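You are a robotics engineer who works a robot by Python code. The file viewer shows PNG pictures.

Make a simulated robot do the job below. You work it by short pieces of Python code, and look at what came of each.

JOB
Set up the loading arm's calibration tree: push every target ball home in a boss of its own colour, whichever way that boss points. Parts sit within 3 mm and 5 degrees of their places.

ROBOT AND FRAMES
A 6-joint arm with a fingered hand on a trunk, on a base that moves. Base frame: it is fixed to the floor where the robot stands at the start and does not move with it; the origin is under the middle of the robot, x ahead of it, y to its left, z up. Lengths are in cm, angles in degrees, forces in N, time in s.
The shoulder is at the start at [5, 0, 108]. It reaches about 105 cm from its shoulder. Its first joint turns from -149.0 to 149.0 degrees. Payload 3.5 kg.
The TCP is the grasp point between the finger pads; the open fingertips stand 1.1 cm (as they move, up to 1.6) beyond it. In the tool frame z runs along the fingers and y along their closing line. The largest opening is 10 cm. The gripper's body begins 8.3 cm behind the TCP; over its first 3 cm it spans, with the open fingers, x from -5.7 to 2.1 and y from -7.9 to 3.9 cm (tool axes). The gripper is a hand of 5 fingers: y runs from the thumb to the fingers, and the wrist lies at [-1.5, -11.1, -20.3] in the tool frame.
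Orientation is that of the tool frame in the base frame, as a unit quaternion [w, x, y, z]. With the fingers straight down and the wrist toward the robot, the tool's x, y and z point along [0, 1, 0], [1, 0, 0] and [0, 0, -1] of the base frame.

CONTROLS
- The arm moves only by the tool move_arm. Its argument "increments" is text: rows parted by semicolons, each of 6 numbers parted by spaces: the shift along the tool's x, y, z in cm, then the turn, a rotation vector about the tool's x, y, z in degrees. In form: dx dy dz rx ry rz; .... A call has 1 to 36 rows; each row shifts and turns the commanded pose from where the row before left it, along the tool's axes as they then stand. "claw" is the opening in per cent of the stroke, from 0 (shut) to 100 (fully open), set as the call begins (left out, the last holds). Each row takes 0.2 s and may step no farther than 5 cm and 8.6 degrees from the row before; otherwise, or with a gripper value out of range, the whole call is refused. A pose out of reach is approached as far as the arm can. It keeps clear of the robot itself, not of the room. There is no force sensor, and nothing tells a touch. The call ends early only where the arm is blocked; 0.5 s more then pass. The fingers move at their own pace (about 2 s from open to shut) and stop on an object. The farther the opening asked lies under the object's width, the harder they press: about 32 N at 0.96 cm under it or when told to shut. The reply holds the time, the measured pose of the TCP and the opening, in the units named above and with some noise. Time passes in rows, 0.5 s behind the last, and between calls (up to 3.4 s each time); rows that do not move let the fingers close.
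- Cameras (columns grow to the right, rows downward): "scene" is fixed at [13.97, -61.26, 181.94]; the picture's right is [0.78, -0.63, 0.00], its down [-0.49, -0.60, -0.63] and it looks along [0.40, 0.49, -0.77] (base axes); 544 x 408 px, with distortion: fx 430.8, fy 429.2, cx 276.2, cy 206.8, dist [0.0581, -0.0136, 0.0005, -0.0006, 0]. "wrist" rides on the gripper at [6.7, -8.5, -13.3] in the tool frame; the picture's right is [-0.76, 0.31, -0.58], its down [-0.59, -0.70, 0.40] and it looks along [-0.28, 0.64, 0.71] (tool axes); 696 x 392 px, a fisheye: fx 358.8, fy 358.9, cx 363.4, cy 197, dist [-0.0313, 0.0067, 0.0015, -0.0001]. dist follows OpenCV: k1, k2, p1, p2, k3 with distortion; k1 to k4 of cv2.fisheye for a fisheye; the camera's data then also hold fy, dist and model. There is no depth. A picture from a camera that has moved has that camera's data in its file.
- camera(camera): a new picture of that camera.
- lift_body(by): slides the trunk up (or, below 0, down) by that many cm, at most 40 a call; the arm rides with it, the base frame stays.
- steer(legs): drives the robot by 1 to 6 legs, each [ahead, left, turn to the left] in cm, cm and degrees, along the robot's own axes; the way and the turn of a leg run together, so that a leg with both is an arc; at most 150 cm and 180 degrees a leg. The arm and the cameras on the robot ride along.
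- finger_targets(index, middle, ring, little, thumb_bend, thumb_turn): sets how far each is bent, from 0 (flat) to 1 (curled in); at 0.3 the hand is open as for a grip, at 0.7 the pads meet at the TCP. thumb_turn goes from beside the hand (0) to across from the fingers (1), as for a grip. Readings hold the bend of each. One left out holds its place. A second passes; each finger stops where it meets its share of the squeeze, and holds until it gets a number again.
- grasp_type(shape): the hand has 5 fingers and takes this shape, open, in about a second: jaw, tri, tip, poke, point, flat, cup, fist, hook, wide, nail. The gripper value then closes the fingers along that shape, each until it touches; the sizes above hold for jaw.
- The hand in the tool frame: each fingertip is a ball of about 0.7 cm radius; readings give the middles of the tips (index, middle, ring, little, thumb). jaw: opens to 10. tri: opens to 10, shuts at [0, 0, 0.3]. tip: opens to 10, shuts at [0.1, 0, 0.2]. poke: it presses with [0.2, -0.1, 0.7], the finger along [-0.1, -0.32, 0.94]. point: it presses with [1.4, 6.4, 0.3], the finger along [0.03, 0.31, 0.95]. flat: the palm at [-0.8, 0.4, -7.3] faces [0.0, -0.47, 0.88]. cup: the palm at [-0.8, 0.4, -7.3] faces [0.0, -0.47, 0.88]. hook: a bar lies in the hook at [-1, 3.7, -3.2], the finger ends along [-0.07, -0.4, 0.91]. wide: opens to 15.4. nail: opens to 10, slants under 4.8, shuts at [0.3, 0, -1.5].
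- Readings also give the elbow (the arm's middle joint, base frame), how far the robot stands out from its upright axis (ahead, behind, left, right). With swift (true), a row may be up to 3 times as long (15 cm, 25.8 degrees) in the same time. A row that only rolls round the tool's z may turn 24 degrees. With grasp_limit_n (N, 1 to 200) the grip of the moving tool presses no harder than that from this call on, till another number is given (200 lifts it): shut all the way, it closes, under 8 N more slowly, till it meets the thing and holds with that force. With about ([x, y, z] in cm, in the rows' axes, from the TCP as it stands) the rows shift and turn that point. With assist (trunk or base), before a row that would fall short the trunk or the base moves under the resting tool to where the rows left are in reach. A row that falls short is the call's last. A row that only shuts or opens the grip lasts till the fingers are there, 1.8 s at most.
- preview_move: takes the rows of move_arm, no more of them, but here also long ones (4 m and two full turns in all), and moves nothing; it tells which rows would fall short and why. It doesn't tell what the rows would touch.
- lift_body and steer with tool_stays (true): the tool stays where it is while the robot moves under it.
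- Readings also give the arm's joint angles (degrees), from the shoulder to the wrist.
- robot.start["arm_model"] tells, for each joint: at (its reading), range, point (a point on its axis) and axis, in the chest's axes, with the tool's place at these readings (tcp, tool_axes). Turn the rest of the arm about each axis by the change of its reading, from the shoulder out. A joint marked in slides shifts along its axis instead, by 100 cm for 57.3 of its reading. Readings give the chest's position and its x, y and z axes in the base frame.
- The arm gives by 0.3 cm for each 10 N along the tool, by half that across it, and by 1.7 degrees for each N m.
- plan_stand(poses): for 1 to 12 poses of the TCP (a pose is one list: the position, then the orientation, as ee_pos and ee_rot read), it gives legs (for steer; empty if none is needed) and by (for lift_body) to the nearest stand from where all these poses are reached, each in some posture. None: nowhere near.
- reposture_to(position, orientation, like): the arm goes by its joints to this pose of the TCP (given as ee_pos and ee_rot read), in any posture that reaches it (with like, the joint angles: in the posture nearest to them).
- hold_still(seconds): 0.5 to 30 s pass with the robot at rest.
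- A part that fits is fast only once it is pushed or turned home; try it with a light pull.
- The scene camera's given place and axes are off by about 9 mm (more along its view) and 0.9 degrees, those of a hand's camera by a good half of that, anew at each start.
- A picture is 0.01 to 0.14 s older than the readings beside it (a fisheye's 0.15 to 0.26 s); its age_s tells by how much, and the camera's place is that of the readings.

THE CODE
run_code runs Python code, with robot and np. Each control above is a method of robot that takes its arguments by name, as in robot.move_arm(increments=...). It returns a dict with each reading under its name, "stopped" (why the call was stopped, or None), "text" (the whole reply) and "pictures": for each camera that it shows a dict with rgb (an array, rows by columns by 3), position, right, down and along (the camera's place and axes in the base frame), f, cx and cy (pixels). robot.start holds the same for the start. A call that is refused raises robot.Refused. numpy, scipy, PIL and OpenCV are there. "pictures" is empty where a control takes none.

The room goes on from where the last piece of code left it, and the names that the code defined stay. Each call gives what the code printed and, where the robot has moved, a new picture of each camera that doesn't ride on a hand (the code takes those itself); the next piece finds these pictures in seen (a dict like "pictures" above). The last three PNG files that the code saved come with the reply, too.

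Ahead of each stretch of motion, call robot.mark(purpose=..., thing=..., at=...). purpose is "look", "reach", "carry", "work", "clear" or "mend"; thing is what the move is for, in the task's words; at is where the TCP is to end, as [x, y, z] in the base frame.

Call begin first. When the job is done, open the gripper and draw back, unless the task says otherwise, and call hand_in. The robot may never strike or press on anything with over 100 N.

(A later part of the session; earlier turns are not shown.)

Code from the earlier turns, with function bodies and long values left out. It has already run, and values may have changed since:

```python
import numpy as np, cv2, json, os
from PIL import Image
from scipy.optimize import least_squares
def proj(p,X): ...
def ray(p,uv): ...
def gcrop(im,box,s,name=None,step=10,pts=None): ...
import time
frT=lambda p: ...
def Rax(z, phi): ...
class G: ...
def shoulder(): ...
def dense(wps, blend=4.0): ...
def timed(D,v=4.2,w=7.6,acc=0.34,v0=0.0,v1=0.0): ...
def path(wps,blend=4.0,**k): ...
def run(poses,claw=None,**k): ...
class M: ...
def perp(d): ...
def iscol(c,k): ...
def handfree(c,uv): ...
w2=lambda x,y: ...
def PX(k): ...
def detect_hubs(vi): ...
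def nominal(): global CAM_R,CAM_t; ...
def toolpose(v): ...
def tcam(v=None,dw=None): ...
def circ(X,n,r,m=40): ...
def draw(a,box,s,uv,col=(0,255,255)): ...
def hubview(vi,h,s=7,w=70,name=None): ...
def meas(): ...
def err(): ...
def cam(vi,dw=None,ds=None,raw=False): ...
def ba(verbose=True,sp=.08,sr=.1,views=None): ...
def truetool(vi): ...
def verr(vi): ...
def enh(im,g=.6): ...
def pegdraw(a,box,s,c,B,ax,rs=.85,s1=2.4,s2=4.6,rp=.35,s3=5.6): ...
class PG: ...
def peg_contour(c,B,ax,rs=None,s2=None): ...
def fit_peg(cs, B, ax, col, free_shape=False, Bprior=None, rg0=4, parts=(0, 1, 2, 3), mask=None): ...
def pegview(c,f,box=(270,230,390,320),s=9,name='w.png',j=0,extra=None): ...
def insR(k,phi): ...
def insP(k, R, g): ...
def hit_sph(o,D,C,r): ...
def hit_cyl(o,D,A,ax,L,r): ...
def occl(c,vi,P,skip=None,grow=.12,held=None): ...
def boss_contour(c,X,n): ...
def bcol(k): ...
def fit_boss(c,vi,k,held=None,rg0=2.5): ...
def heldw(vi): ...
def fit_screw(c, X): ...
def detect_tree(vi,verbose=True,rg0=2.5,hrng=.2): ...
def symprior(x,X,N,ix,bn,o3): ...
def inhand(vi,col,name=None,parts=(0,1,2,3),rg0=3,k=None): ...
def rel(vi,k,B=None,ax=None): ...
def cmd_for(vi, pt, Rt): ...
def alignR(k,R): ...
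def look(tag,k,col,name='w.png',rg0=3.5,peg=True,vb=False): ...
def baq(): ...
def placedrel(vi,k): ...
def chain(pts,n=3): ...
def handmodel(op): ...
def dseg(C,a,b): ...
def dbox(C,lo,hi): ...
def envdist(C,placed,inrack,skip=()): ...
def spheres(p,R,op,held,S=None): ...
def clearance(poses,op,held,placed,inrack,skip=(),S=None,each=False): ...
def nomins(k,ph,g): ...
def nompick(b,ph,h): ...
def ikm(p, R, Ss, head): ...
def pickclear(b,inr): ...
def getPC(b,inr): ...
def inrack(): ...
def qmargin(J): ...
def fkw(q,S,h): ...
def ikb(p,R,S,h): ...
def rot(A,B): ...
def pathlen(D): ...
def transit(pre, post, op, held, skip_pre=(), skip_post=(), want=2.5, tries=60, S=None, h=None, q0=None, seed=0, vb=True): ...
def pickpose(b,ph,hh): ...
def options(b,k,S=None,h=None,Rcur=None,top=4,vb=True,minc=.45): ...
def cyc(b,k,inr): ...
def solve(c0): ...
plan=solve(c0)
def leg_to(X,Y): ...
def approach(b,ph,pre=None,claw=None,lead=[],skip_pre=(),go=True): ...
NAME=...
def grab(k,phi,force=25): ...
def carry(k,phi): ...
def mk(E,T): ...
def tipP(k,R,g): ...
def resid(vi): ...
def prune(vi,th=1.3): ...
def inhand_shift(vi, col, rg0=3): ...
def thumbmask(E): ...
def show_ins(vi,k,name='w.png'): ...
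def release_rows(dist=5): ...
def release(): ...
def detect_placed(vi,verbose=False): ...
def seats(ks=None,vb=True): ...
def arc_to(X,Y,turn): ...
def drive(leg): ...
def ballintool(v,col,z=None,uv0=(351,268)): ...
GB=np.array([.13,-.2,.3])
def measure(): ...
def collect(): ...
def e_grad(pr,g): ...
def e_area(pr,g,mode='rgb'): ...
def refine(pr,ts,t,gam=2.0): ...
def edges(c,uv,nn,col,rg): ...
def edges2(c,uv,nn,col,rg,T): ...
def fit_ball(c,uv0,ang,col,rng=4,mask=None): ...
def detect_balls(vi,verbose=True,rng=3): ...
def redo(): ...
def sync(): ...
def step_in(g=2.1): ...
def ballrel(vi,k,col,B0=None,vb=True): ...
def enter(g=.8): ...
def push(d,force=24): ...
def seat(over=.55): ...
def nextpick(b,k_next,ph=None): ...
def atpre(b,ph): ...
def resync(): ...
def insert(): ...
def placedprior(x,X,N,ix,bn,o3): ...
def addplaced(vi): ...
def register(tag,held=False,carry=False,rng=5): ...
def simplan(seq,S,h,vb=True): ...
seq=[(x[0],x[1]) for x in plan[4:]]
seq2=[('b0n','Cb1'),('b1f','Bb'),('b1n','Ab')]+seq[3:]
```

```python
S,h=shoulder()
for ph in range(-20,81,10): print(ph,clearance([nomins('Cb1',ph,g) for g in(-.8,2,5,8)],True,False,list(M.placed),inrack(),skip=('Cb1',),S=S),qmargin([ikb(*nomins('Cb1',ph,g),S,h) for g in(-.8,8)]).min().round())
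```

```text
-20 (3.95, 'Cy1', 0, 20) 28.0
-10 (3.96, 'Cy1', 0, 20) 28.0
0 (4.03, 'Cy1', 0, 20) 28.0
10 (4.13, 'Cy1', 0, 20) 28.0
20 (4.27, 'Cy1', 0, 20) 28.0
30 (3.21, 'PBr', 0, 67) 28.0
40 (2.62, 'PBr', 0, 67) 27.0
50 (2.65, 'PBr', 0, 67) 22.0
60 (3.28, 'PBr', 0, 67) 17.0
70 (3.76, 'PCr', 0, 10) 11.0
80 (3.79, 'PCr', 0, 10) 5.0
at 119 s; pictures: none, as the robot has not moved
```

```python
grab('Cb1',15,force=16); print(ballintool(G.atv,'b'))
```

```text
t 120.1 stop None pos [ 50.04 -11.52  79.44] err(tool) [ 0.01  0.03 -0.15] rot [-0.02 -0.36  0.07] gap 3.92 q [16.6, 80.7, 0.0, 1.7, -37.2, -74.1, 83.8] chest [-9.25, -20.16, 107.97]
t 121.6 stop None pos [ 50.04 -11.49  79.45] err(tool) [ 0.02  0.01 -0.16] rot [ 0.09 -0.33  0.07] gap 2.03 q [16.6, 80.7, 0.0, 1.7, -37.2, -74.2, 83.8] chest [-9.25, -20.16, 107.97]
tips [[0.91, 1.4, 0.31], [-0.93, 1.23, 0.43], [0.04, -1.99, 0.28]]
transit rows 14 pen 0.00 x [0. 0. 0. 0. 0. 0. 0. 0. 0. 0. 0.] clear (-0.9, 'rack', 0, 71) of 63 margin 8.8 max dq [3. 3. 6.]
t 125.8 stop None pos [ 68.56 -27.6  108.04] err(tool) [ 0.16  0.02 -0.07] rot [ 0.06 -0.16 -0.06] gap 1.46 q [38.1, 107.8, 0.0, 10.8, -18.2, -75.0, 28.2] chest [-9.2, -20.21, 107.97]
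view 43 Cw Cb1 Cy1 Cr Cg Cy2 pBr dropped {} rms 0.31 verr [-0.11  0.02 -0.12] [-0.04  0.02  0.04]
inhand B [ 0.31 -0.26  0.21] tilt [-0.33  0.52] [41, 17, 13, 32] mad 0.19 tips [[0.79, 1.46, 0.41], [-0.73, 1.1, 0.44], [0.15, -1.88, 0.34]]
gap 5.14 pin off (tool xy) [ 0.13 -0.06] tilt [-0.74  0.73]
(array([347.15, 270.49]), array([ 0.15, -0.3 ,  0.5 ]), array([ 0.23, -0.4 ,  0.33]), 69)
at 126 s; pictures: scene, w.png, w2.png
```

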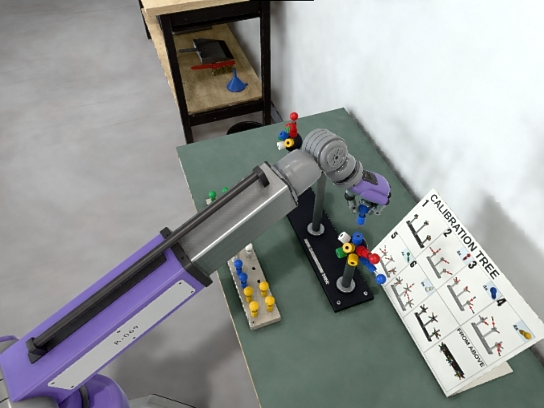

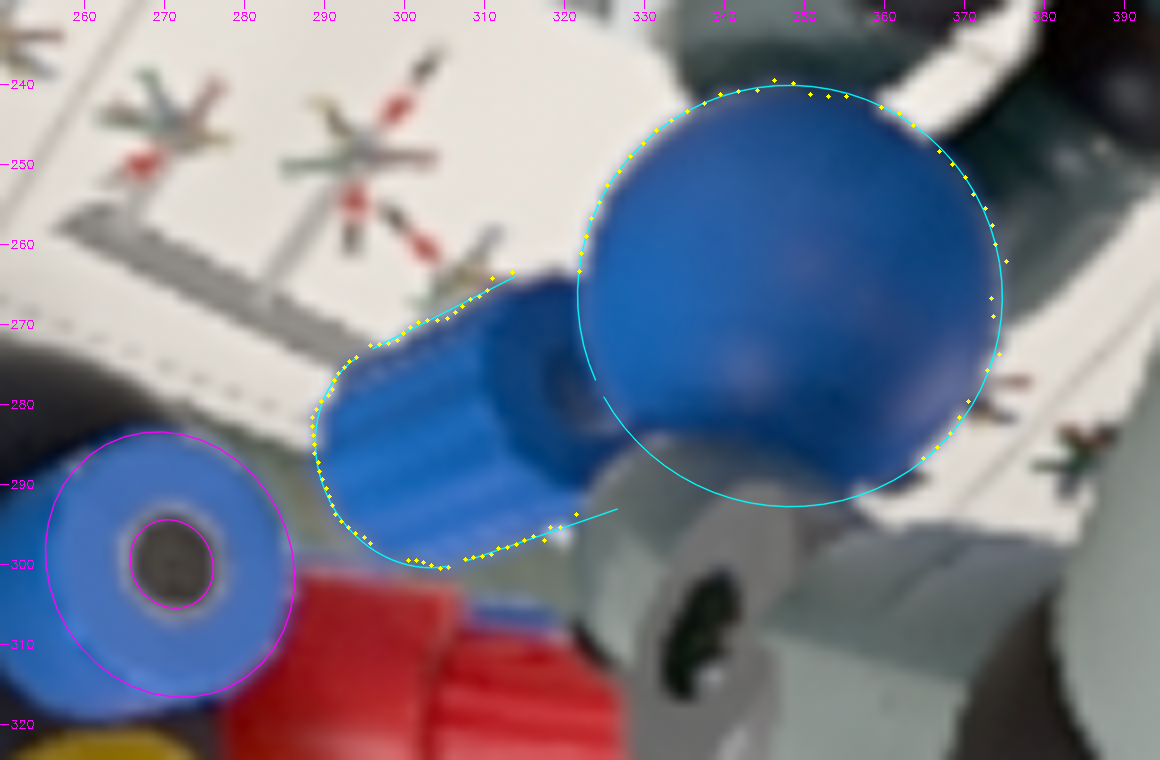

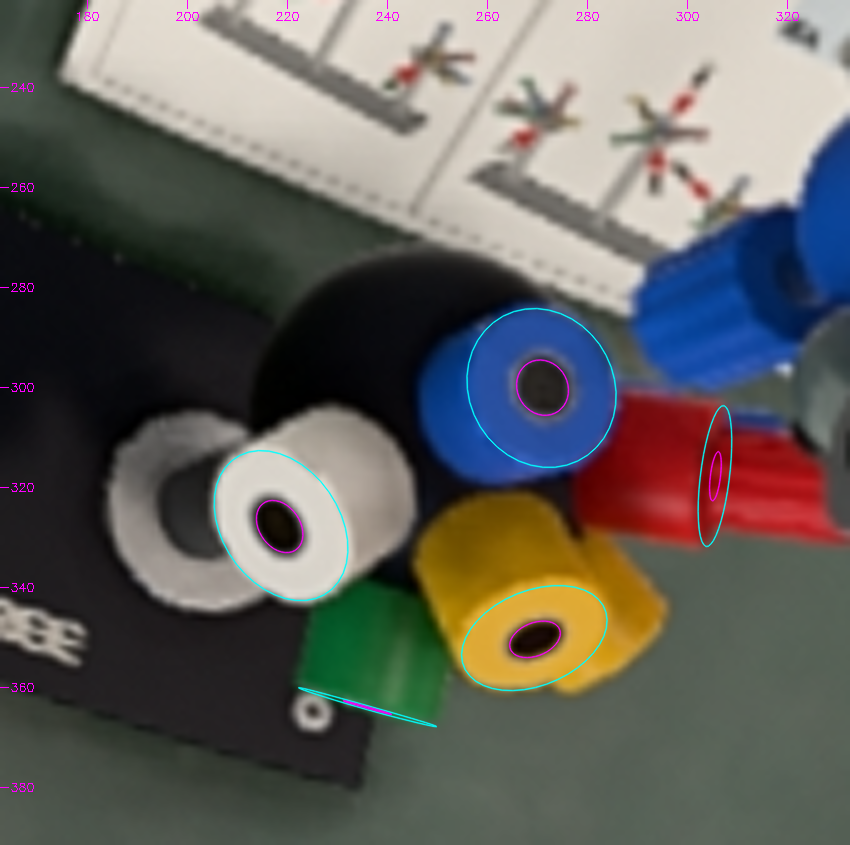

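```python
def blend_depth(vi,col,f,zp,wp=.6):
    tc=tcam(G.views[vi]); d=f['B']-tc['position']; z=wp*zp+(1-wp)*f['B'][2]; B=tc['position']+d*(z-tc['position'][2])/d[2]
    eb0=PG.eb; PG.eb=eb0+359*M.RB*(1/np.linalg.norm(d)-1/np.linalg.norm(B-tc['position']))
    try: g=fit_peg(tc,B,f['ax'],col,rg0=2.5,mask=lambda E,T:~thumbmask(E),Bprior=(B,.004))
    finally: PG.eb=eb0
    return g
def zprior(col):
    b=ballintool(G.atv,col); zs=None if b is None or b[3]<40 else b[1][2]
    return (G.zkin if zs is None else .5*(zs+G.zkin))-.03
G.zkin=.43; k=G.k; vi=G.vi
f=blend_depth(vi,'b',dict(B=G.B,ax=G.ax),zprior('b')); G.B,G.ax=f['B'],f['ax']; print(G.B,np.degrees(G.ax[:2])); G.views[vi]['held']=(G.B,G.ax)
def grab(k,phi,force=16):
    b,vi=G.b,G.vi; Rt=pickpose(b,G.ph,0)[1]; pt=M.X[b]-Rt@GB; pc,_=cmd_for(vi,pt,Rt); dv=verr(vi)[0]
    mid=pc+[0,0,2.2]; r=run(path([(mid,G.R),(pc,G.R)],blend=.8,v=2,acc=.5)); assert not r['stopped']
    G.atv=robot.camera(camera='wrist')['pictures']['wrist']; z0=r['ee_pos'][2]
    r=run([(G.p,G.R)],claw=0,grasp_limit_n=force); print('tips',np.array(r['fingertips'])[[0,1,4]].tolist()); assert 1.2<r['finger_gap']<2.6
    G.zkin=toolpose(G.atv)[0][2]+dv[2]-M.X[b][2]; G.zp=zprior(b[0])+(r['ee_pos'][2]-z0); print('at',ballintool(G.atv,b[0]),'zkin %.2f zp %.2f'%(G.zkin,G.zp))
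    M.gone[b]=len(G.views); G.B,G.ax=np.array([.15,-.2,G.zp]),np.array([-.02,0,1.]); G.ax/=np.linalg.norm(G.ax); carry(k,phi)
def measure():
    k=G.k; G.vi=vi=register(k+'_5',held=True); sync(); v=G.views[vi]; tc=tcam(v); col=k[1]
    f0=fit_ball(tc,proj(tc,G.B)[0],M.RB/17.2,col,rng=8,mask=thumbmask)
    B=G.B if f0 is None else tc['position']+ray(tc,f0['uv'])[0]*np.linalg.norm(G.B-tc['position'])
    mk=lambda E,T:~thumbmask(E)
    f=fit_peg(tc,B,G.ax,col,rg0=6,mask=mk); f=fit_peg(tc,f['B'],f['ax'],col,rg0=2.5,mask=mk); print('free B',f['B'],'tilt',np.degrees(f['ax'][:2]))
    f=blend_depth(vi,col,f,G.zp); print('inhand B',f['B'],'tilt',np.degrees(f['ax'][:2]),f['n'],'mad %.2f'%f['mad'],'tips',np.array(G.r['fingertips'])[[0,1,4]].tolist())
    G.B,G.ax=f['B'],f['ax']; v['held']=(G.B,G.ax); rel(vi,k)
    pegview(tc,f,box=(250,230,395,325),s=7,name='w.png',extra=[(proj(cam(vi),circ(PX(k),M.N[k],r_)),(255,0,255)) for r_ in(.4,1.2)])
    hubview(vi,k[0],s=4,w=85,name='w2.png')
insert()
```

```text
[ 0.25 -0.18  0.34] [-0.22  0.38]
gap 5.01 pin off (tool xy) [0.07 0.01] tilt [-0.63  0.6 ]
t 126.9 stop None pos [ 68.41 -27.78 105.06] err(tool) [ 0.09 -0.06  0.  ] rot [-0.14 -0.32 -0.06] gap 1.47 q [38.5, 105.4, 0.0, 10.3, -17.6, -72.8, 28.8] chest [-9.2, -20.21, 107.97]
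view 44 Cw Cb1 Cy1 Cg pBr dropped {} rms 0.15 verr [ 0.08 -0.05  0.07] [-0.06 -0.06  0.02]
shift [ 0.05 -0.1 ] n [38, 16, 12] med per part [0.29, -0.26, 0.11]
gap 2.09 pin off (tool xy) [ 0.13 -0.03] tilt [-0.11  0.2 ]
gap 2.09 pin off (tool xy) [ 0.13 -0.03] tilt [-0.11  0.2 ]
t 128.2 stop None pos [ 68.43 -28.03 103.72] err(tool) [0.03 0.06 0.05] rot [-0.14 -0.32 -0.06] gap 1.6 q [38.6, 104.3, 0.0, 10.1, -17.7, -71.8, 29.0] chest [-9.21, -20.21, 107.97]
view 45 Cw Cy1 Cg pBr dropped {'Cb1': [-1.8, 0.7]} rms 0.06 verr [-0.02 -0.03  0.08] [-0.04  0.01 -0.  ]
gap 0.86 pin off (tool xy) [ 0.01 -0.  ] tilt [-0.22  0.19]
ball moved px [-0.37 -0.75] n 45 height: on axis 5.70 by size 5.92 side 0.05
t 129.2 stop None pos [ 68.29 -28.01 102.87] err(tool) [-0.03 -0.08 -0.4 ] rot [-0.24 -0.38 -0.06] gap 1.27 q [38.7, 103.5, 0.0, 10.0, -17.8, -70.9, 29.3] chest [-9.18, -20.2, 107.99]
give [-0.05 -0.13 -0.46] tips [[0.95, 1.45, 0.42], [-0.58, 1.06, 0.31], [0.09, -1.92, 0.32]]
view 46 Cw Cb1 Cy1 Cg pBr dropped {} rms 0.15 verr [ 0.07  0.07 -0.12] [ 0.07 -0.02  0.  ]
gap -0.10 pin off (tool xy) [-0.1   0.03] tilt [-0.13  0.28]
ball moved px [-0.18 -1.68] n 39 height: on axis 4.90 by size 5.01 side 0.01
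at 129 s; pictures: scene, w.png, w2.png
```

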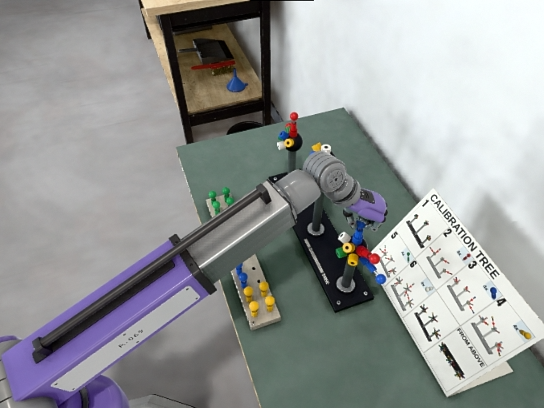

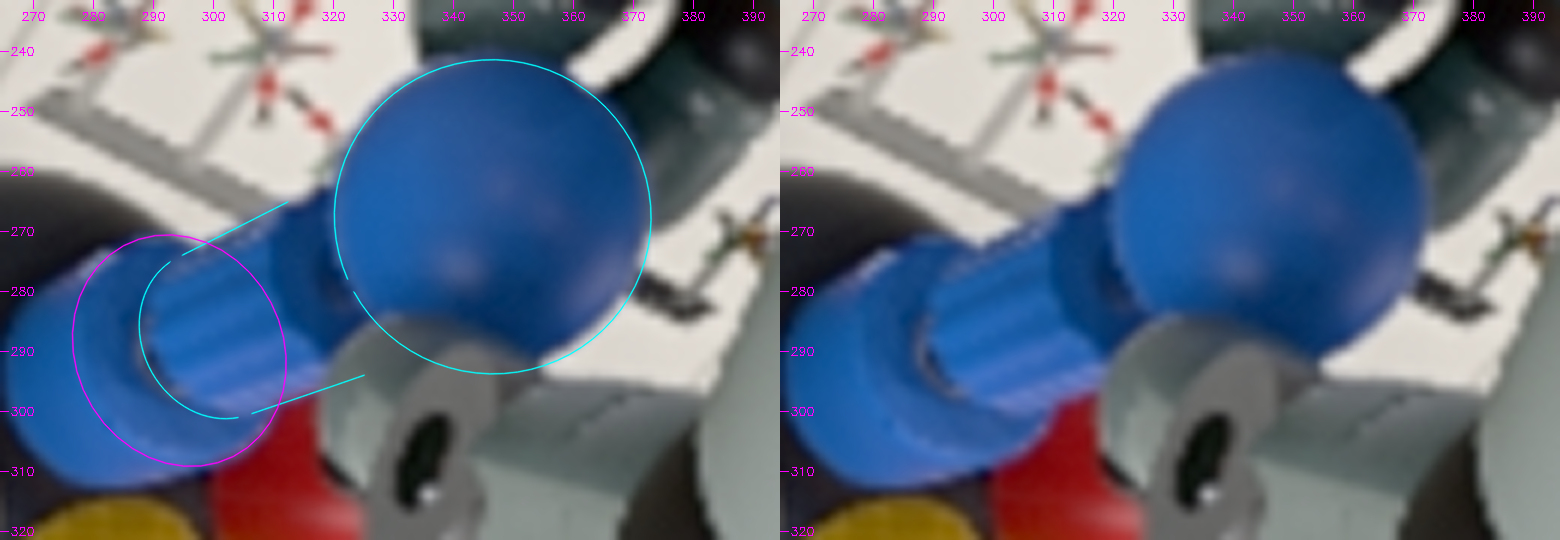

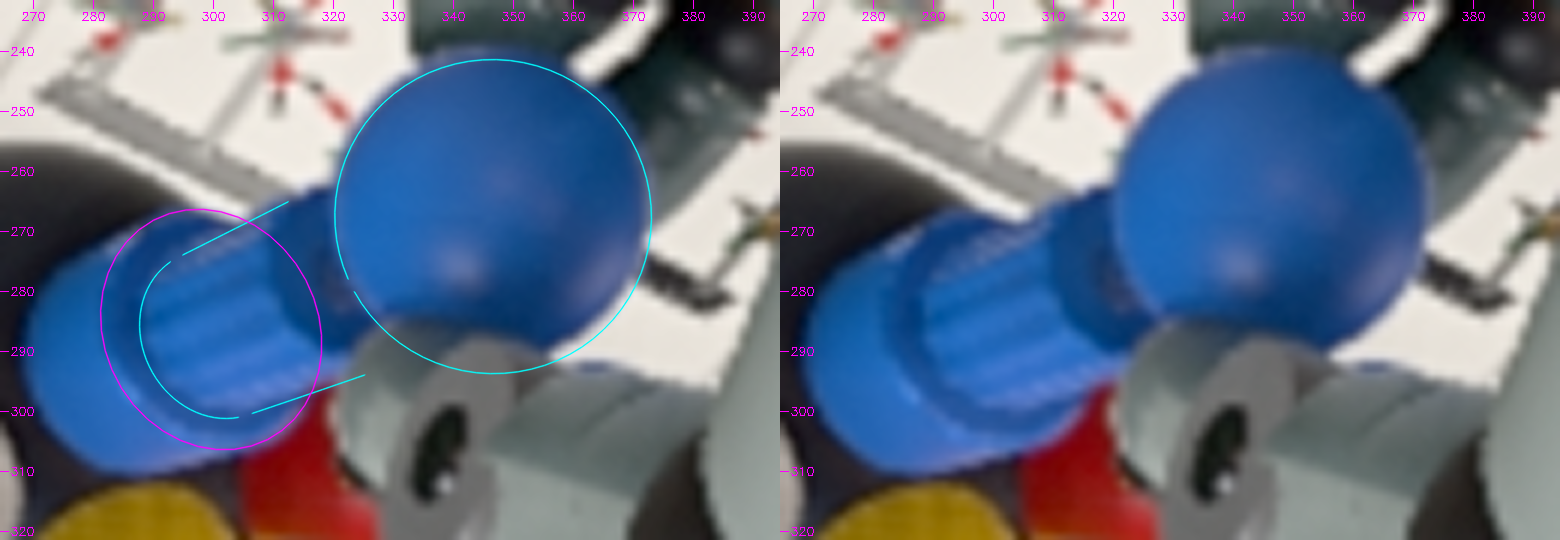

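```python
def inhand_shift(vi,col,rg0=3):
    tc=tcam(G.views[vi]); B=G.B.copy(); e1=np.array([1.,0,0]); e2=np.array([0,1.,0]); x=np.zeros(3)
    for rg in(rg0,1.5):
        uv,nn,T=peg_contour(tc,B+x[0]*e1+x[1]*e2,G.ax); E,ok=edges(tc,uv,nn,col,rg); ok&=T<3; ok&=~thumbmask(E)
        def f(x):
            uv,nn,T=peg_contour(tc,B+x[0]*e1+x[1]*e2,G.ax); return np.r_[(((E-uv)*nn).sum(1)-PG.eb-x[2])[ok],x[2]*.5]
        so=least_squares(f,x,loss='cauchy',f_scale=.45); x=so.x
    print('shift',x,'n',[int((ok&(T==j)).sum()) for j in range(3)]); return B+x[0]*e1+x[1]*e2
def letgo(dist=4.2):
    k=G.k; n=M.N[k]; p0=G.p.copy(); lead=[(p0+n*d,G.R) for d in(.05,.15,.3)]; out=(p0+n*dist,G.R); M.placed.setdefault(k,len(G.views))
    robot.mark(purpose='clear',thing=NAME[k[1]],at=out[0].round(1).tolist())
    r=run(lead+timed(dense([lead[-1],out]),v=2.5,acc=.5),claw=38); assert not r['stopped']
    vi=register(k+'_out',carry=True); hgt=placedrel(vi,k); c=cam(vi); box=(245,230,365,325); a=gcrop(enh(c['rgb'],.7),box,5); b_=a.copy()
    pegdraw(a,box,5,c,PX(k)+n*5.0,-n,rs=.84,s1=2.5,s2=4.9,rp=1.2,s3=5.0); Image.fromarray(np.hstack([a,b_])).save('w2.png'); return hgt
letgo(6)
for t in(-34,-40,-46): arc_to(-80,13,t)
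seats()
```

```text
t 132.2 stop None pos [ 68.54 -27.92 108.49] err(tool) [ 0.16  0.09 -0.02] rot [-0.14 -0.32 -0.06] gap 3.96 q [38.6, 108.2, 0.0, 10.9, -17.3, -75.5, 27.8] chest [-9.13, -20.18, 107.97]
view 47 Cw Cy1 Cr Cg Cy2 pBr pCb1 dropped {'Cb1': [-1.4, 0.5]} rms 0.25 verr [ 0.02 -0.04 -0.24] [ 0.02 -0.07  0.06]
ball moved px [1.08 0.25] n 71 height: on axis 5.11 by size 4.99 side -0.04
leg [21.33 47.83] -34 hand ends [-12.21 -16.65 108.47] clear (3.18, 'PCb1', 5, 0) base X max -74.83471220053285 end [ -2.54  31.01 108.  ]
leg [19.08 49.67] -40 hand ends [-15.68 -23.57 108.47] clear (3.41, 'PCb1', 3, 0) base X max -74.83754005682269 end [ -2.49  31.53 108.  ]
leg [16.77 51.43] -46 hand ends [-19.85 -30.1  108.47] clear (3.64, 'PCb1', 2, 0) base X max -74.84035191347886 end [ -2.39  32.04 108.  ]
 Ar1 height 5.03 +- 0.02 lateral 0.09 (1.0 deg) views 7 side: 22:5.04 25:4.99 26:4.99 27:4.99 28:4.99 29:5.00
 Ar2 height 5.03 +- 0.04 lateral 0.05 (0.6 deg) views 2 side: 22:5.02
  Br height 5.04 +- 0.02 lateral 0.01 (0.1 deg) views 12 side: 37:5.02 38:5.05 39:5.05 40:5.04 41:5.05
  Cr height 5.03 +- 0.02 lateral 0.03 (0.3 deg) views 6 side: 
 Cb2 height 5.02 +- 0.25 lateral 0.04 (0.5 deg) views 1 side: 
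 Cb1 height 5.11 +- 0.28 lateral 0.04 (0.4 deg) views 1 side:
at 132 s; pictures: scene, w2.png
```

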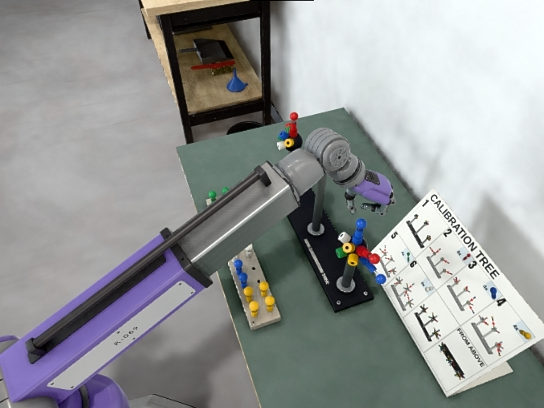

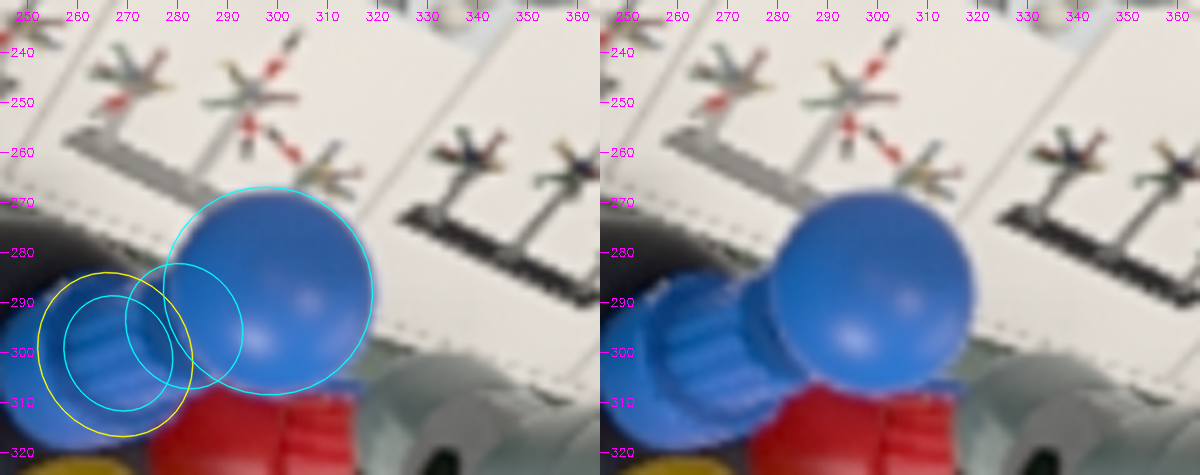

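```python
leg=arc_to(-80,13,-38)
robot.mark(purpose='reach',thing='blue target ball',at=pickpose('b0n',-25,0)[0].round(1).tolist())
r=drive(leg); G.t_drive=r['clock']+.1
vi=register('stand4')
S,h=shoulder(); G.k='Cb1'
for sq in([('b0n','Ab'),('b1n','Bb')],[('b1n','Ab'),('b0n','Bb')],[('b0n','Bb'),('b1n','Ab')],[('b1n','Bb'),('b0n','Ab')]): simplan(sq,S,h)
```

```text
leg [19.84 49.07] -38 hand ends [-14.44 -21.31 108.47] clear (3.31, 'PCb1', 4, 0) base X max -74.83659920495757 end [ -2.51  31.36 108.  ]
t 135.3 stop None pos [ 53.63 -22.61 108.65] err(tool) [ 0.16  0.09 -0.02] rot [-0.14 -0.32 -0.06] gap 3.96 q [38.8, 108.2, 0.0, 10.9, -16.8, -75.5, 27.7] chest [-2.6, 31.3, 107.94]
[-2.6, 31.54, -4.3] shoulder [-80.06  12.92 107.97] hand [-14.71 -21.45 108.63]
view 48 y1f Cw Cy1 Cr Cg Cy2 s3 pBr pCr pCb1 dropped {'Cb1': [-0.7, 1.2]} rms 0.30 verr [-0.03  0.16 -0.08] [0.06 0.07 0.03]
50 b0n>Ab -20/-45 m12/13 c1.3/4.1 t158; b1n>Bb -45/-45 m31/32 c1.0/4.1 t145
45 b1n>Ab 15/-5 m4/7 c1.3/3.1 t127; b0n>Bb -20/-25 m12/20 c1.3/4.0 t148
36 b0n>Bb -20/-25 m12/20 c1.3/4.0 t147; b1n>Ab -45/-55 m31/17 c1.0/4.2 t151
30 b1n>Bb -5/-20 m12/17 c1.6/4.0 t136; b0n>Ab -35/-55 m23/17 c1.0/4.2 t155
at 135 s; pictures: scene
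```

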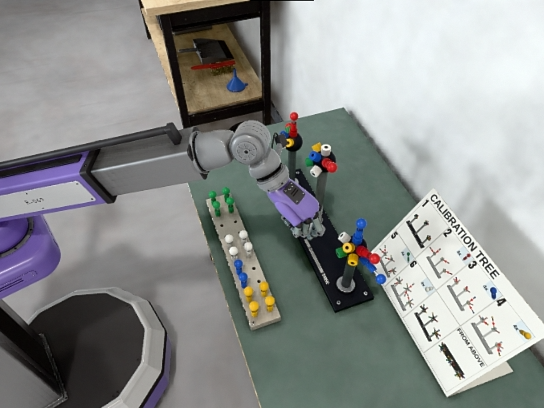

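```python
def approach(b,k,ph=None):
    o=options(b,k,top=2); G.next=o[0]; ph=o[0][1] if ph is None else ph
    P,pen=transit([(G.p,G.R)],[pickpose(b,ph,7.5),pickpose(b,ph,3.9)],True,False,skip_post=inrack()); assert pen<.5
    robot.mark(purpose='reach',thing=NAME[b[0]],at=pickpose(b,ph,0)[0].round(1).tolist())
    r=run(P); assert not r['stopped']; atpre(b,ph)
approach('b1n','Bb')
```

```text
b1n Bb [(28.33, -5.0, -20.0, 12.0, 1.6, 17.0, 3.96, 159.0), (30.01, 0.0, -20.0, 10.0, 1.56, 17.0, 3.96, 157.0)]
transit rows 12 pen 0.00 x [0. 0. 0. 0. 0. 0. 0. 0. 0. 0. 0.] clear (8.11, 'rack', 51, 0) of 52 margin 12.6 max dq [ 5.  3. 10.]
t 138.1 stop None pos [46.2  -9.93 83.3 ] err(tool) [-0.05  0.23  0.08] rot [ 0.1  -0.5  -0.26] gap 3.96 q [46.1, 85.1, 0.0, 2.0, 25.4, -56.7, -46.1] chest [-2.63, 31.32, 107.94]
view 49 w0n w0f w1n w1f b0n b1n Cw Cy1 Cg Cy2 C pCr pCb2 pCb1 dropped {} rms 0.14 verr [-0.06  0.07  0.12] [ 0.02 -0.05 -0.05]
ball in tool [ 0.22 -0.28  4.1 ] tilt [-0.44 -0.07]
at 138 s; pictures: scene, w.png
```

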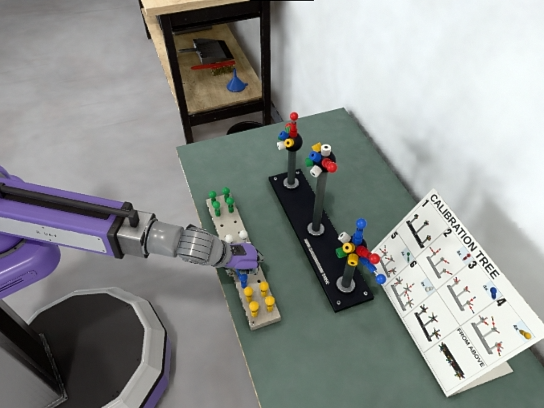

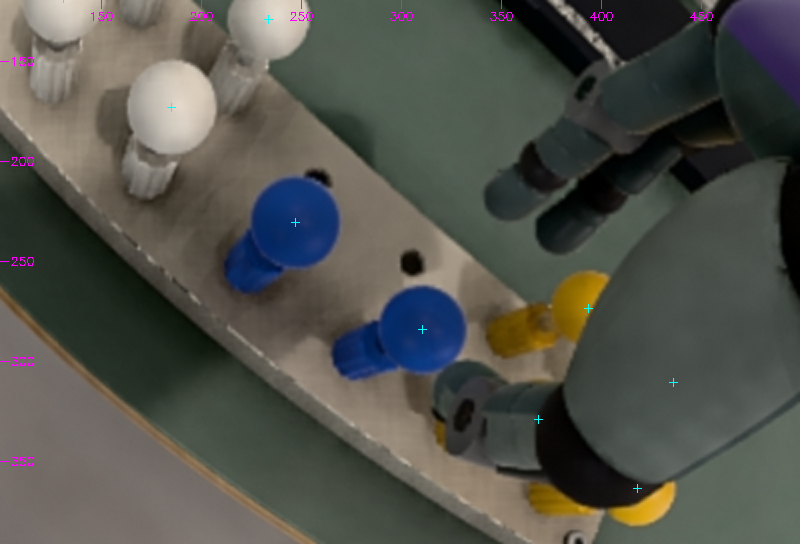

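```python
grab('Bb',-25)
```

```text
t 139.2 stop None pos [46.1  -9.8  79.41] err(tool) [-0.    0.19  0.17] rot [ 0.12 -0.34 -0.1 ] gap 3.96 q [46.1, 81.0, 0.0, 2.2, 26.7, -53.0, -48.3] chest [-2.63, 31.32, 107.94]
t 140.7 stop None pos [46.1  -9.8  79.42] err(tool) [-0.    0.19  0.16] rot [ 0.1 -0.5 -0.1] gap 1.87 q [46.1, 81.0, 0.0, 2.2, 26.6, -53.0, -48.3] chest [-2.63, 31.32, 107.94]
tips [[0.86, 1.6, 0.38], [-0.95, 1.51, 0.45], [0.01, -1.68, 0.19]]
at (array([346.98, 269.32]), array([ 0.13, -0.2 ,  0.6 ]), array([ 0.26, -0.36,  0.33]), 70) zkin 0.54 zp 0.55
transit rows 14 pen 0.00 x [0. 0. 0. 0. 0. 0. 0. 0. 0. 0. 0.] clear (-0.62, 'rack', 0, 71) of 63 margin 6.2 max dq [5. 3. 5.]
t 144.2 stop None pos [ 64.94  -3.94 114.26] err(tool) [0.2  0.14 0.18] rot [ 0.29 -0.18 -0.17] gap 1.5 q [35.6, 103.9, 0.0, 3.7, 61.2, -42.5, -78.1] chest [-2.61, 31.34, 107.94]
view 50 Ar1 Ab Ay Aw Ag1 Ag2 Bb Br Bw2 Bg By A pAr1 pAr2 dropped {} rms 0.32 verr [-0.    0.09  0.07] [-0.08  0.    0.08]
free B [ 0.09 -0.08  0.29] tilt [-0.77 -1.12]
inhand B [0.01 0.02 0.45] tilt [-0.66 -1.28] [44, 18, 9, 35] mad 0.18 tips [[0.94, 1.44, 0.41], [-0.93, 1.44, 0.44], [-0.01, -1.61, 0.28]]
gap 4.94 pin off (tool xy) [0.04 0.13] tilt [ 0.13 -1.57]
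at 144 s; pictures: scene, w.png, w2.png
```

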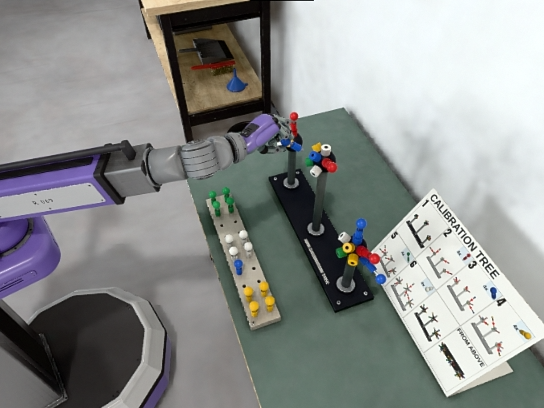

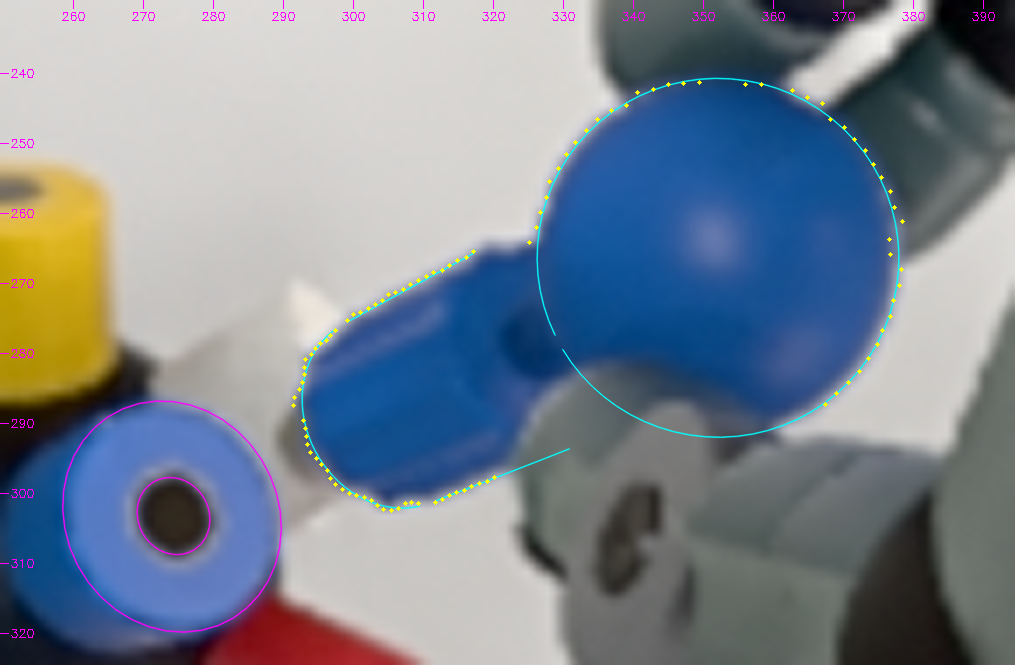

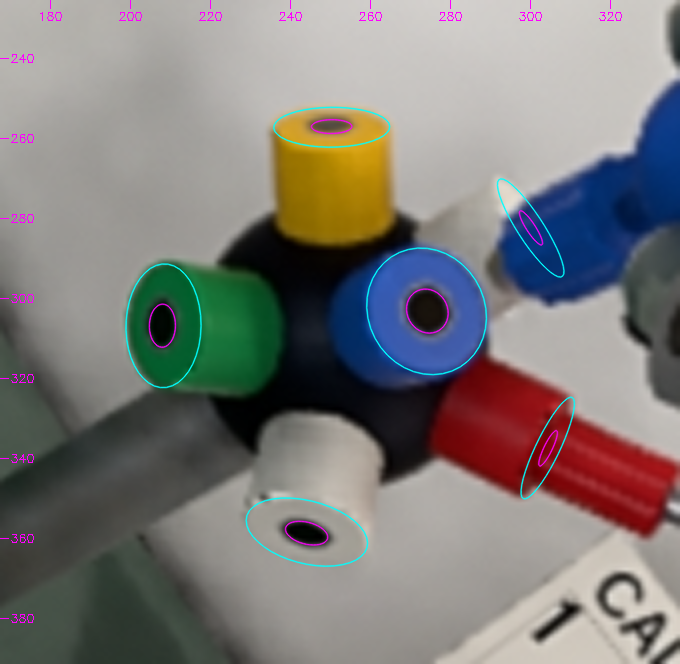

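```python
def seated(h): return h is not None and abs(h-5.0)<.2 and abs(G.hs-5.03)<.25
h=insert(); print('seated',seated(h))
```

```text
gap 4.94 pin off (tool xy) [0.04 0.13] tilt [ 0.13 -1.57]
t 145.4 stop None pos [ 66.71  -4.97 112.02] err(tool) [ 0.04 -0.03  0.33] rot [ 0.32 -0.14 -0.11] gap 1.5 q [35.3, 100.7, 0.0, 4.4, 66.5, -40.3, -84.0] chest [-2.6, 31.33, 107.94]
view 51 Ar1 Ab Ay Aw Ag1 Ag2 Bb Bw2 Bg By pAr1 pAr2 dropped {'A': [0.8, -1.1]} rms 0.26 verr [-0.02  0.1   0.08] [-0.02 -0.01  0.1 ]
shift [-0.03  0.03  0.22] n [42, 18, 8]
gap 2.14 pin off (tool xy) [-0.01  0.07] tilt [-0.04  0.08]
gap 2.14 pin off (tool xy) [-0.01  0.07] tilt [-0.04  0.08]
t 146.8 stop None pos [ 67.76  -5.25 111.02] err(tool) [0.11 0.06 0.47] rot [ 0.3  -0.19 -0.04] gap 1.47 q [35.0, 99.6, 0.0, 4.8, 67.6, -39.6, -85.5] chest [-2.6, 31.34, 107.94]
view 52 Ar1 Ab Ay Aw Ag1 Ag2 Bb Bw2 Bg By pAr1 pAr2 dropped {'A': [0.8, -1.2]} rms 0.19 verr [-0.15  0.    0.11] [-0.06  0.02  0.06]
gap 0.75 pin off (tool xy) [-0.04 -0.02] tilt [-0.02  0.14]
ball moved px [ 0.07 -0.03] n 49 height: on axis 5.64 by size 5.80 side -0.05
t 147.9 stop None pos [ 68.32  -5.42 110.61] err(tool) [ 0.1   0.16 -0.03] rot [ 0.14 -0.39 -0.01] gap 1.46 q [34.7, 98.8, 0.0, 5.1, 68.3, -39.0, -86.4] chest [-2.7, 31.4, 107.99]
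give [-0.01  0.1  -0.49] tips [[0.83, 1.51, 0.43], [-0.8, 1.5, 0.23], [-0.16, -1.65, 0.35]]
view 53 Ar1 Ab Ay Aw Ag1 Bb Bw2 Bg By pAr1 pAr2 dropped {'A': [0.8, -1.1]} rms 0.22 verr [0.06 0.04 0.04] [-0.02 -0.07 -0.02]
gap -0.06 pin off (tool xy) [-0.1  -0.02] tilt [-0.13  0.14]
ball moved px [ 0.02 -1.37] n 51 height: on axis 4.91 by size 5.02 side -0.03
seated True
at 148 s; pictures: scene, w.png, w2.png
```

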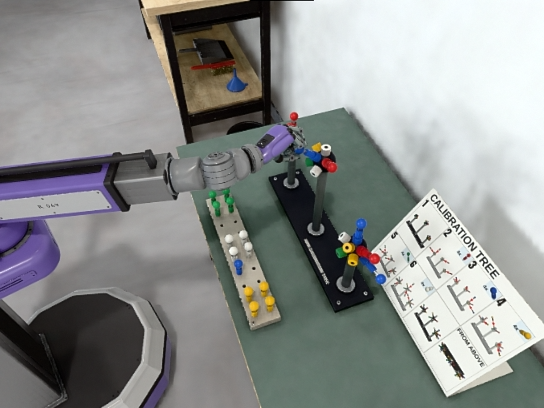

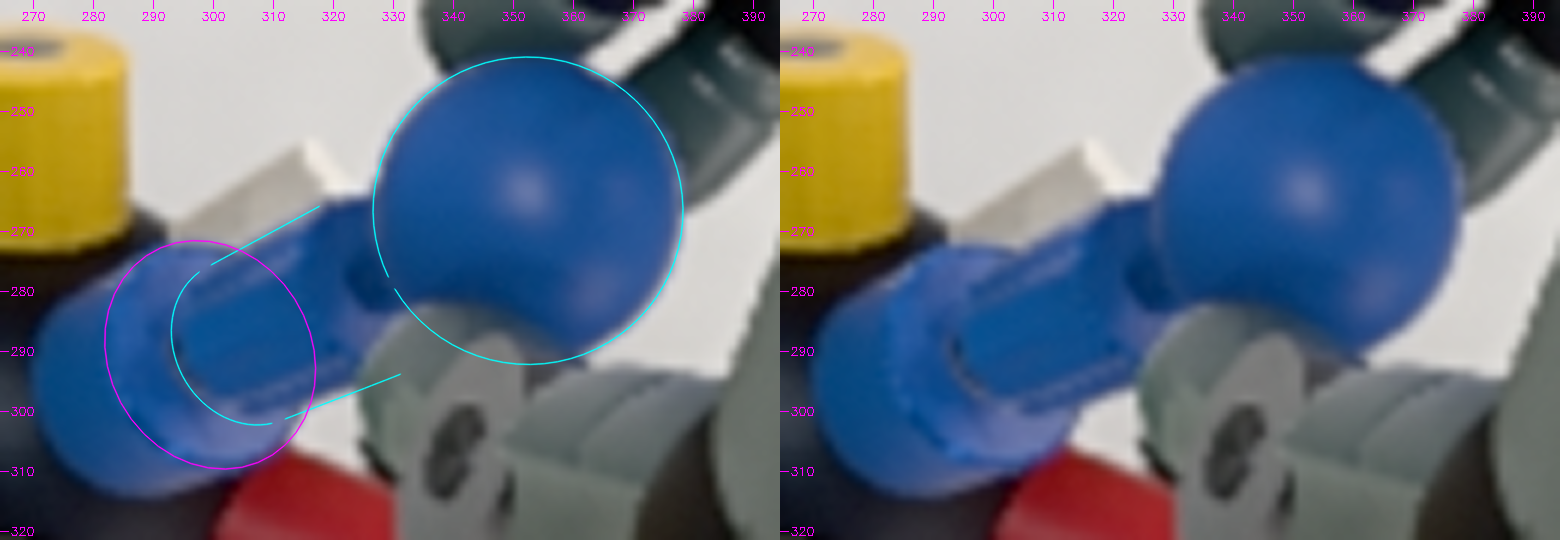

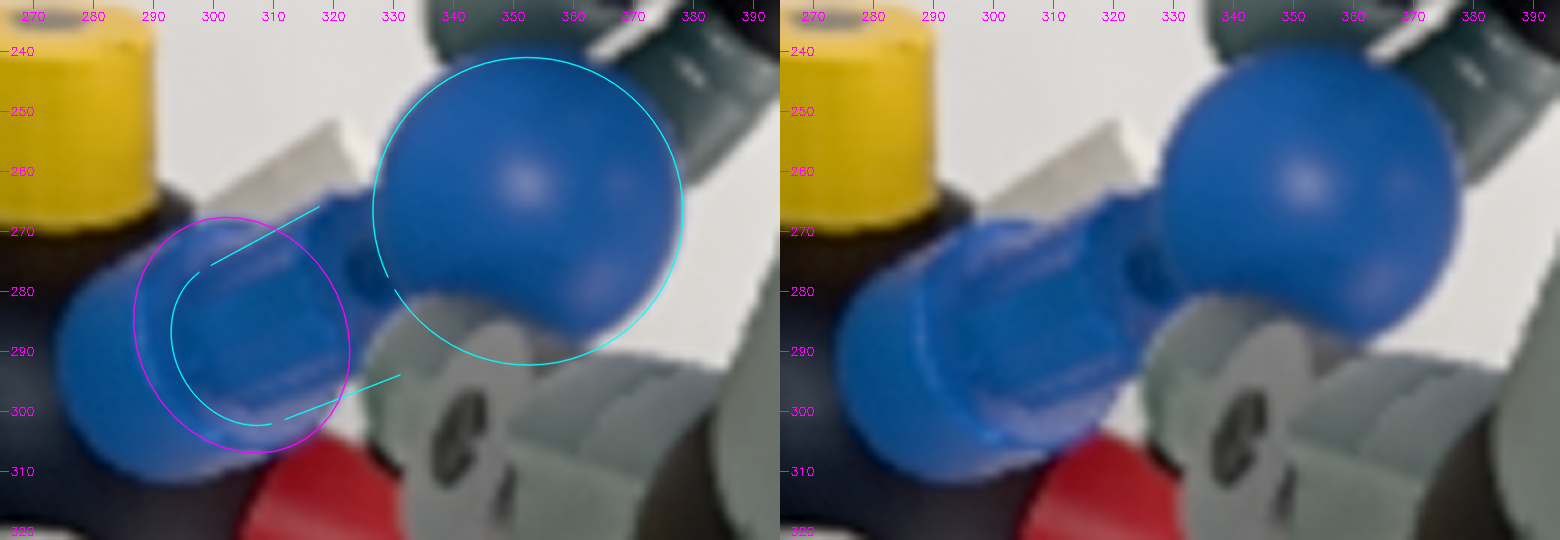

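```python
def fetch(b,k,ph=None,phi=None):
    G.b=None; nextpick(b,k,ph)
    if G.b!=b: return
    e=resid(G.vi); p,R=truetool(G.vi); d=R.T@(M.X[b]-p)-GB-[0,0,3.9]
    if b not in e or np.hypot(*e[b])>.7 or np.linalg.norm(d)>.7: print('CHECK PICK'); return
    os.replace('w2.png','seat.png'); resync(); grab(k,G.next[2] if phi is None else phi)
t0=time.time(); fetch('b0n','Ab'); print(time.time()-t0)
```

```text
b0n Ab [(22.21, -35.0, -55.0, 24.0, 0.96, 18.0, 4.24, 154.0), (23.38, -35.0, -50.0, 24.0, 0.96, 16.0, 4.25, 151.0)]
transit rows 12 pen 0.00 x [-0.2  0.1  0.   0.   0.   0.   0.  -0.   0.   1.   0. ] clear (2.43, 'PBb', 7, 10) of 54 margin 15.8 max dq [4. 5. 1.]
t 150.6 stop None pos [ 65.5   -4.51 113.01] err(tool) [ 0.1  -0.06  0.36] rot [ 0.5  -0.34 -0.05] gap 3.79 q [35.8, 102.0, 0.0, 3.8, 65.4, -41.3, -82.4] chest [-2.56, 31.32, 107.96]
view 54 Ar1 Ab Ay Aw Ag1 Ag2 Bb Br Bw2 Bg By pAr1 pAr2 pBb dropped {'A': [0.8, -1.3]} rms 0.17 verr [ 0.14 -0.09 -0.18] [ 0.02 -0.04 -0.15]
ball moved px [ 1.26 -0.06] n 69 height: on axis 5.12 by size 5.04 side -0.03
t 153.4 stop None pos [47.7  -5.52 83.35] err(tool) [-0.1   0.05 -0.  ] rot [ 0.34 -0.11  0.08] gap 3.79 q [44.8, 85.4, 0.0, 3.5, 34.9, -71.9, -72.9] chest [-2.57, 31.3, 107.96]
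view 55 w0n w0f w1n w1f b0n Bw2 dropped {} rms 0.08 verr [0.05 0.   0.14] [-0.01 -0.1  -0.01]
ball in tool [ 0.2  -0.31  4.19] tilt [-0.12 -0.27]
resync [-0.26  0.25 -0.1 ] [ 0.16 -0.03 -0.2 ]
t 154.6 stop None pos [47.65 -5.42 79.31] err(tool) [ 0.06  0.1  -0.01] rot [ 0.05 -0.09 -0.02] gap 3.79 q [44.9, 81.3, 0.0, 3.7, 35.8, -68.5, -75.5] chest [-2.57, 31.3, 107.96]
t 155.9 stop None pos [47.65 -5.41 79.31] err(tool) [ 0.07  0.1  -0.01] rot [ 0.05 -0.09 -0.02] gap 2.11 q [44.9, 81.3, 0.0, 3.7, 35.7, -68.5, -75.5] chest [-2.57, 31.3, 107.96]
tips [[0.86, 1.55, 0.43], [-0.83, 1.25, 0.36], [0.09, -2.12, 0.28]]
at (array([351.8 , 267.45]), array([ 0.14, -0.2 ,  0.15]), array([ 0.05, -0.09,  0.33]), 75) zkin 0.47 zp 0.28
transit rows 15 pen 0.00 x [0. 0. 0. 0. 0. 0. 0. 0. 0. 1. 0.] clear (-0.9, 'rack', 0, 71) of 72 margin 6.8 max dq [2. 4. 3.]
t 160.1 stop None pos [ 73.9   19.   103.17] err(tool) [-0.05  0.09  0.05] rot [-0.16  0.16  0.12] gap 1.49 q [7.4, 98.6, 0.0, 3.3, 20.9, -36.4, -74.6] chest [-2.5, 31.36, 107.95]
view 56 Ar1 Ab Ay Aw Ag1 Ag2 s1 s2 pAr2 dropped {} rms 0.19 verr [ 0.02  0.09 -0.02] [0.03 0.03 0.05]
free B [ 0.13 -0.22  0.09] tilt [-1.72  0.73]
inhand B [ 0.08 -0.16  0.21] tilt [-1.67  0.64] [41, 18, 8, 33] mad 0.15 tips [[0.8, 1.4, 0.4], [-0.84, 1.18, 0.39], [0.03, -1.82, 0.32]]
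gap 5.21 pin off (tool xy) [-0.13  0.28] tilt [-0.46  0.91]
39.5765438079834
at 160 s; pictures: scene, seat.png, w.png, w2.png
```

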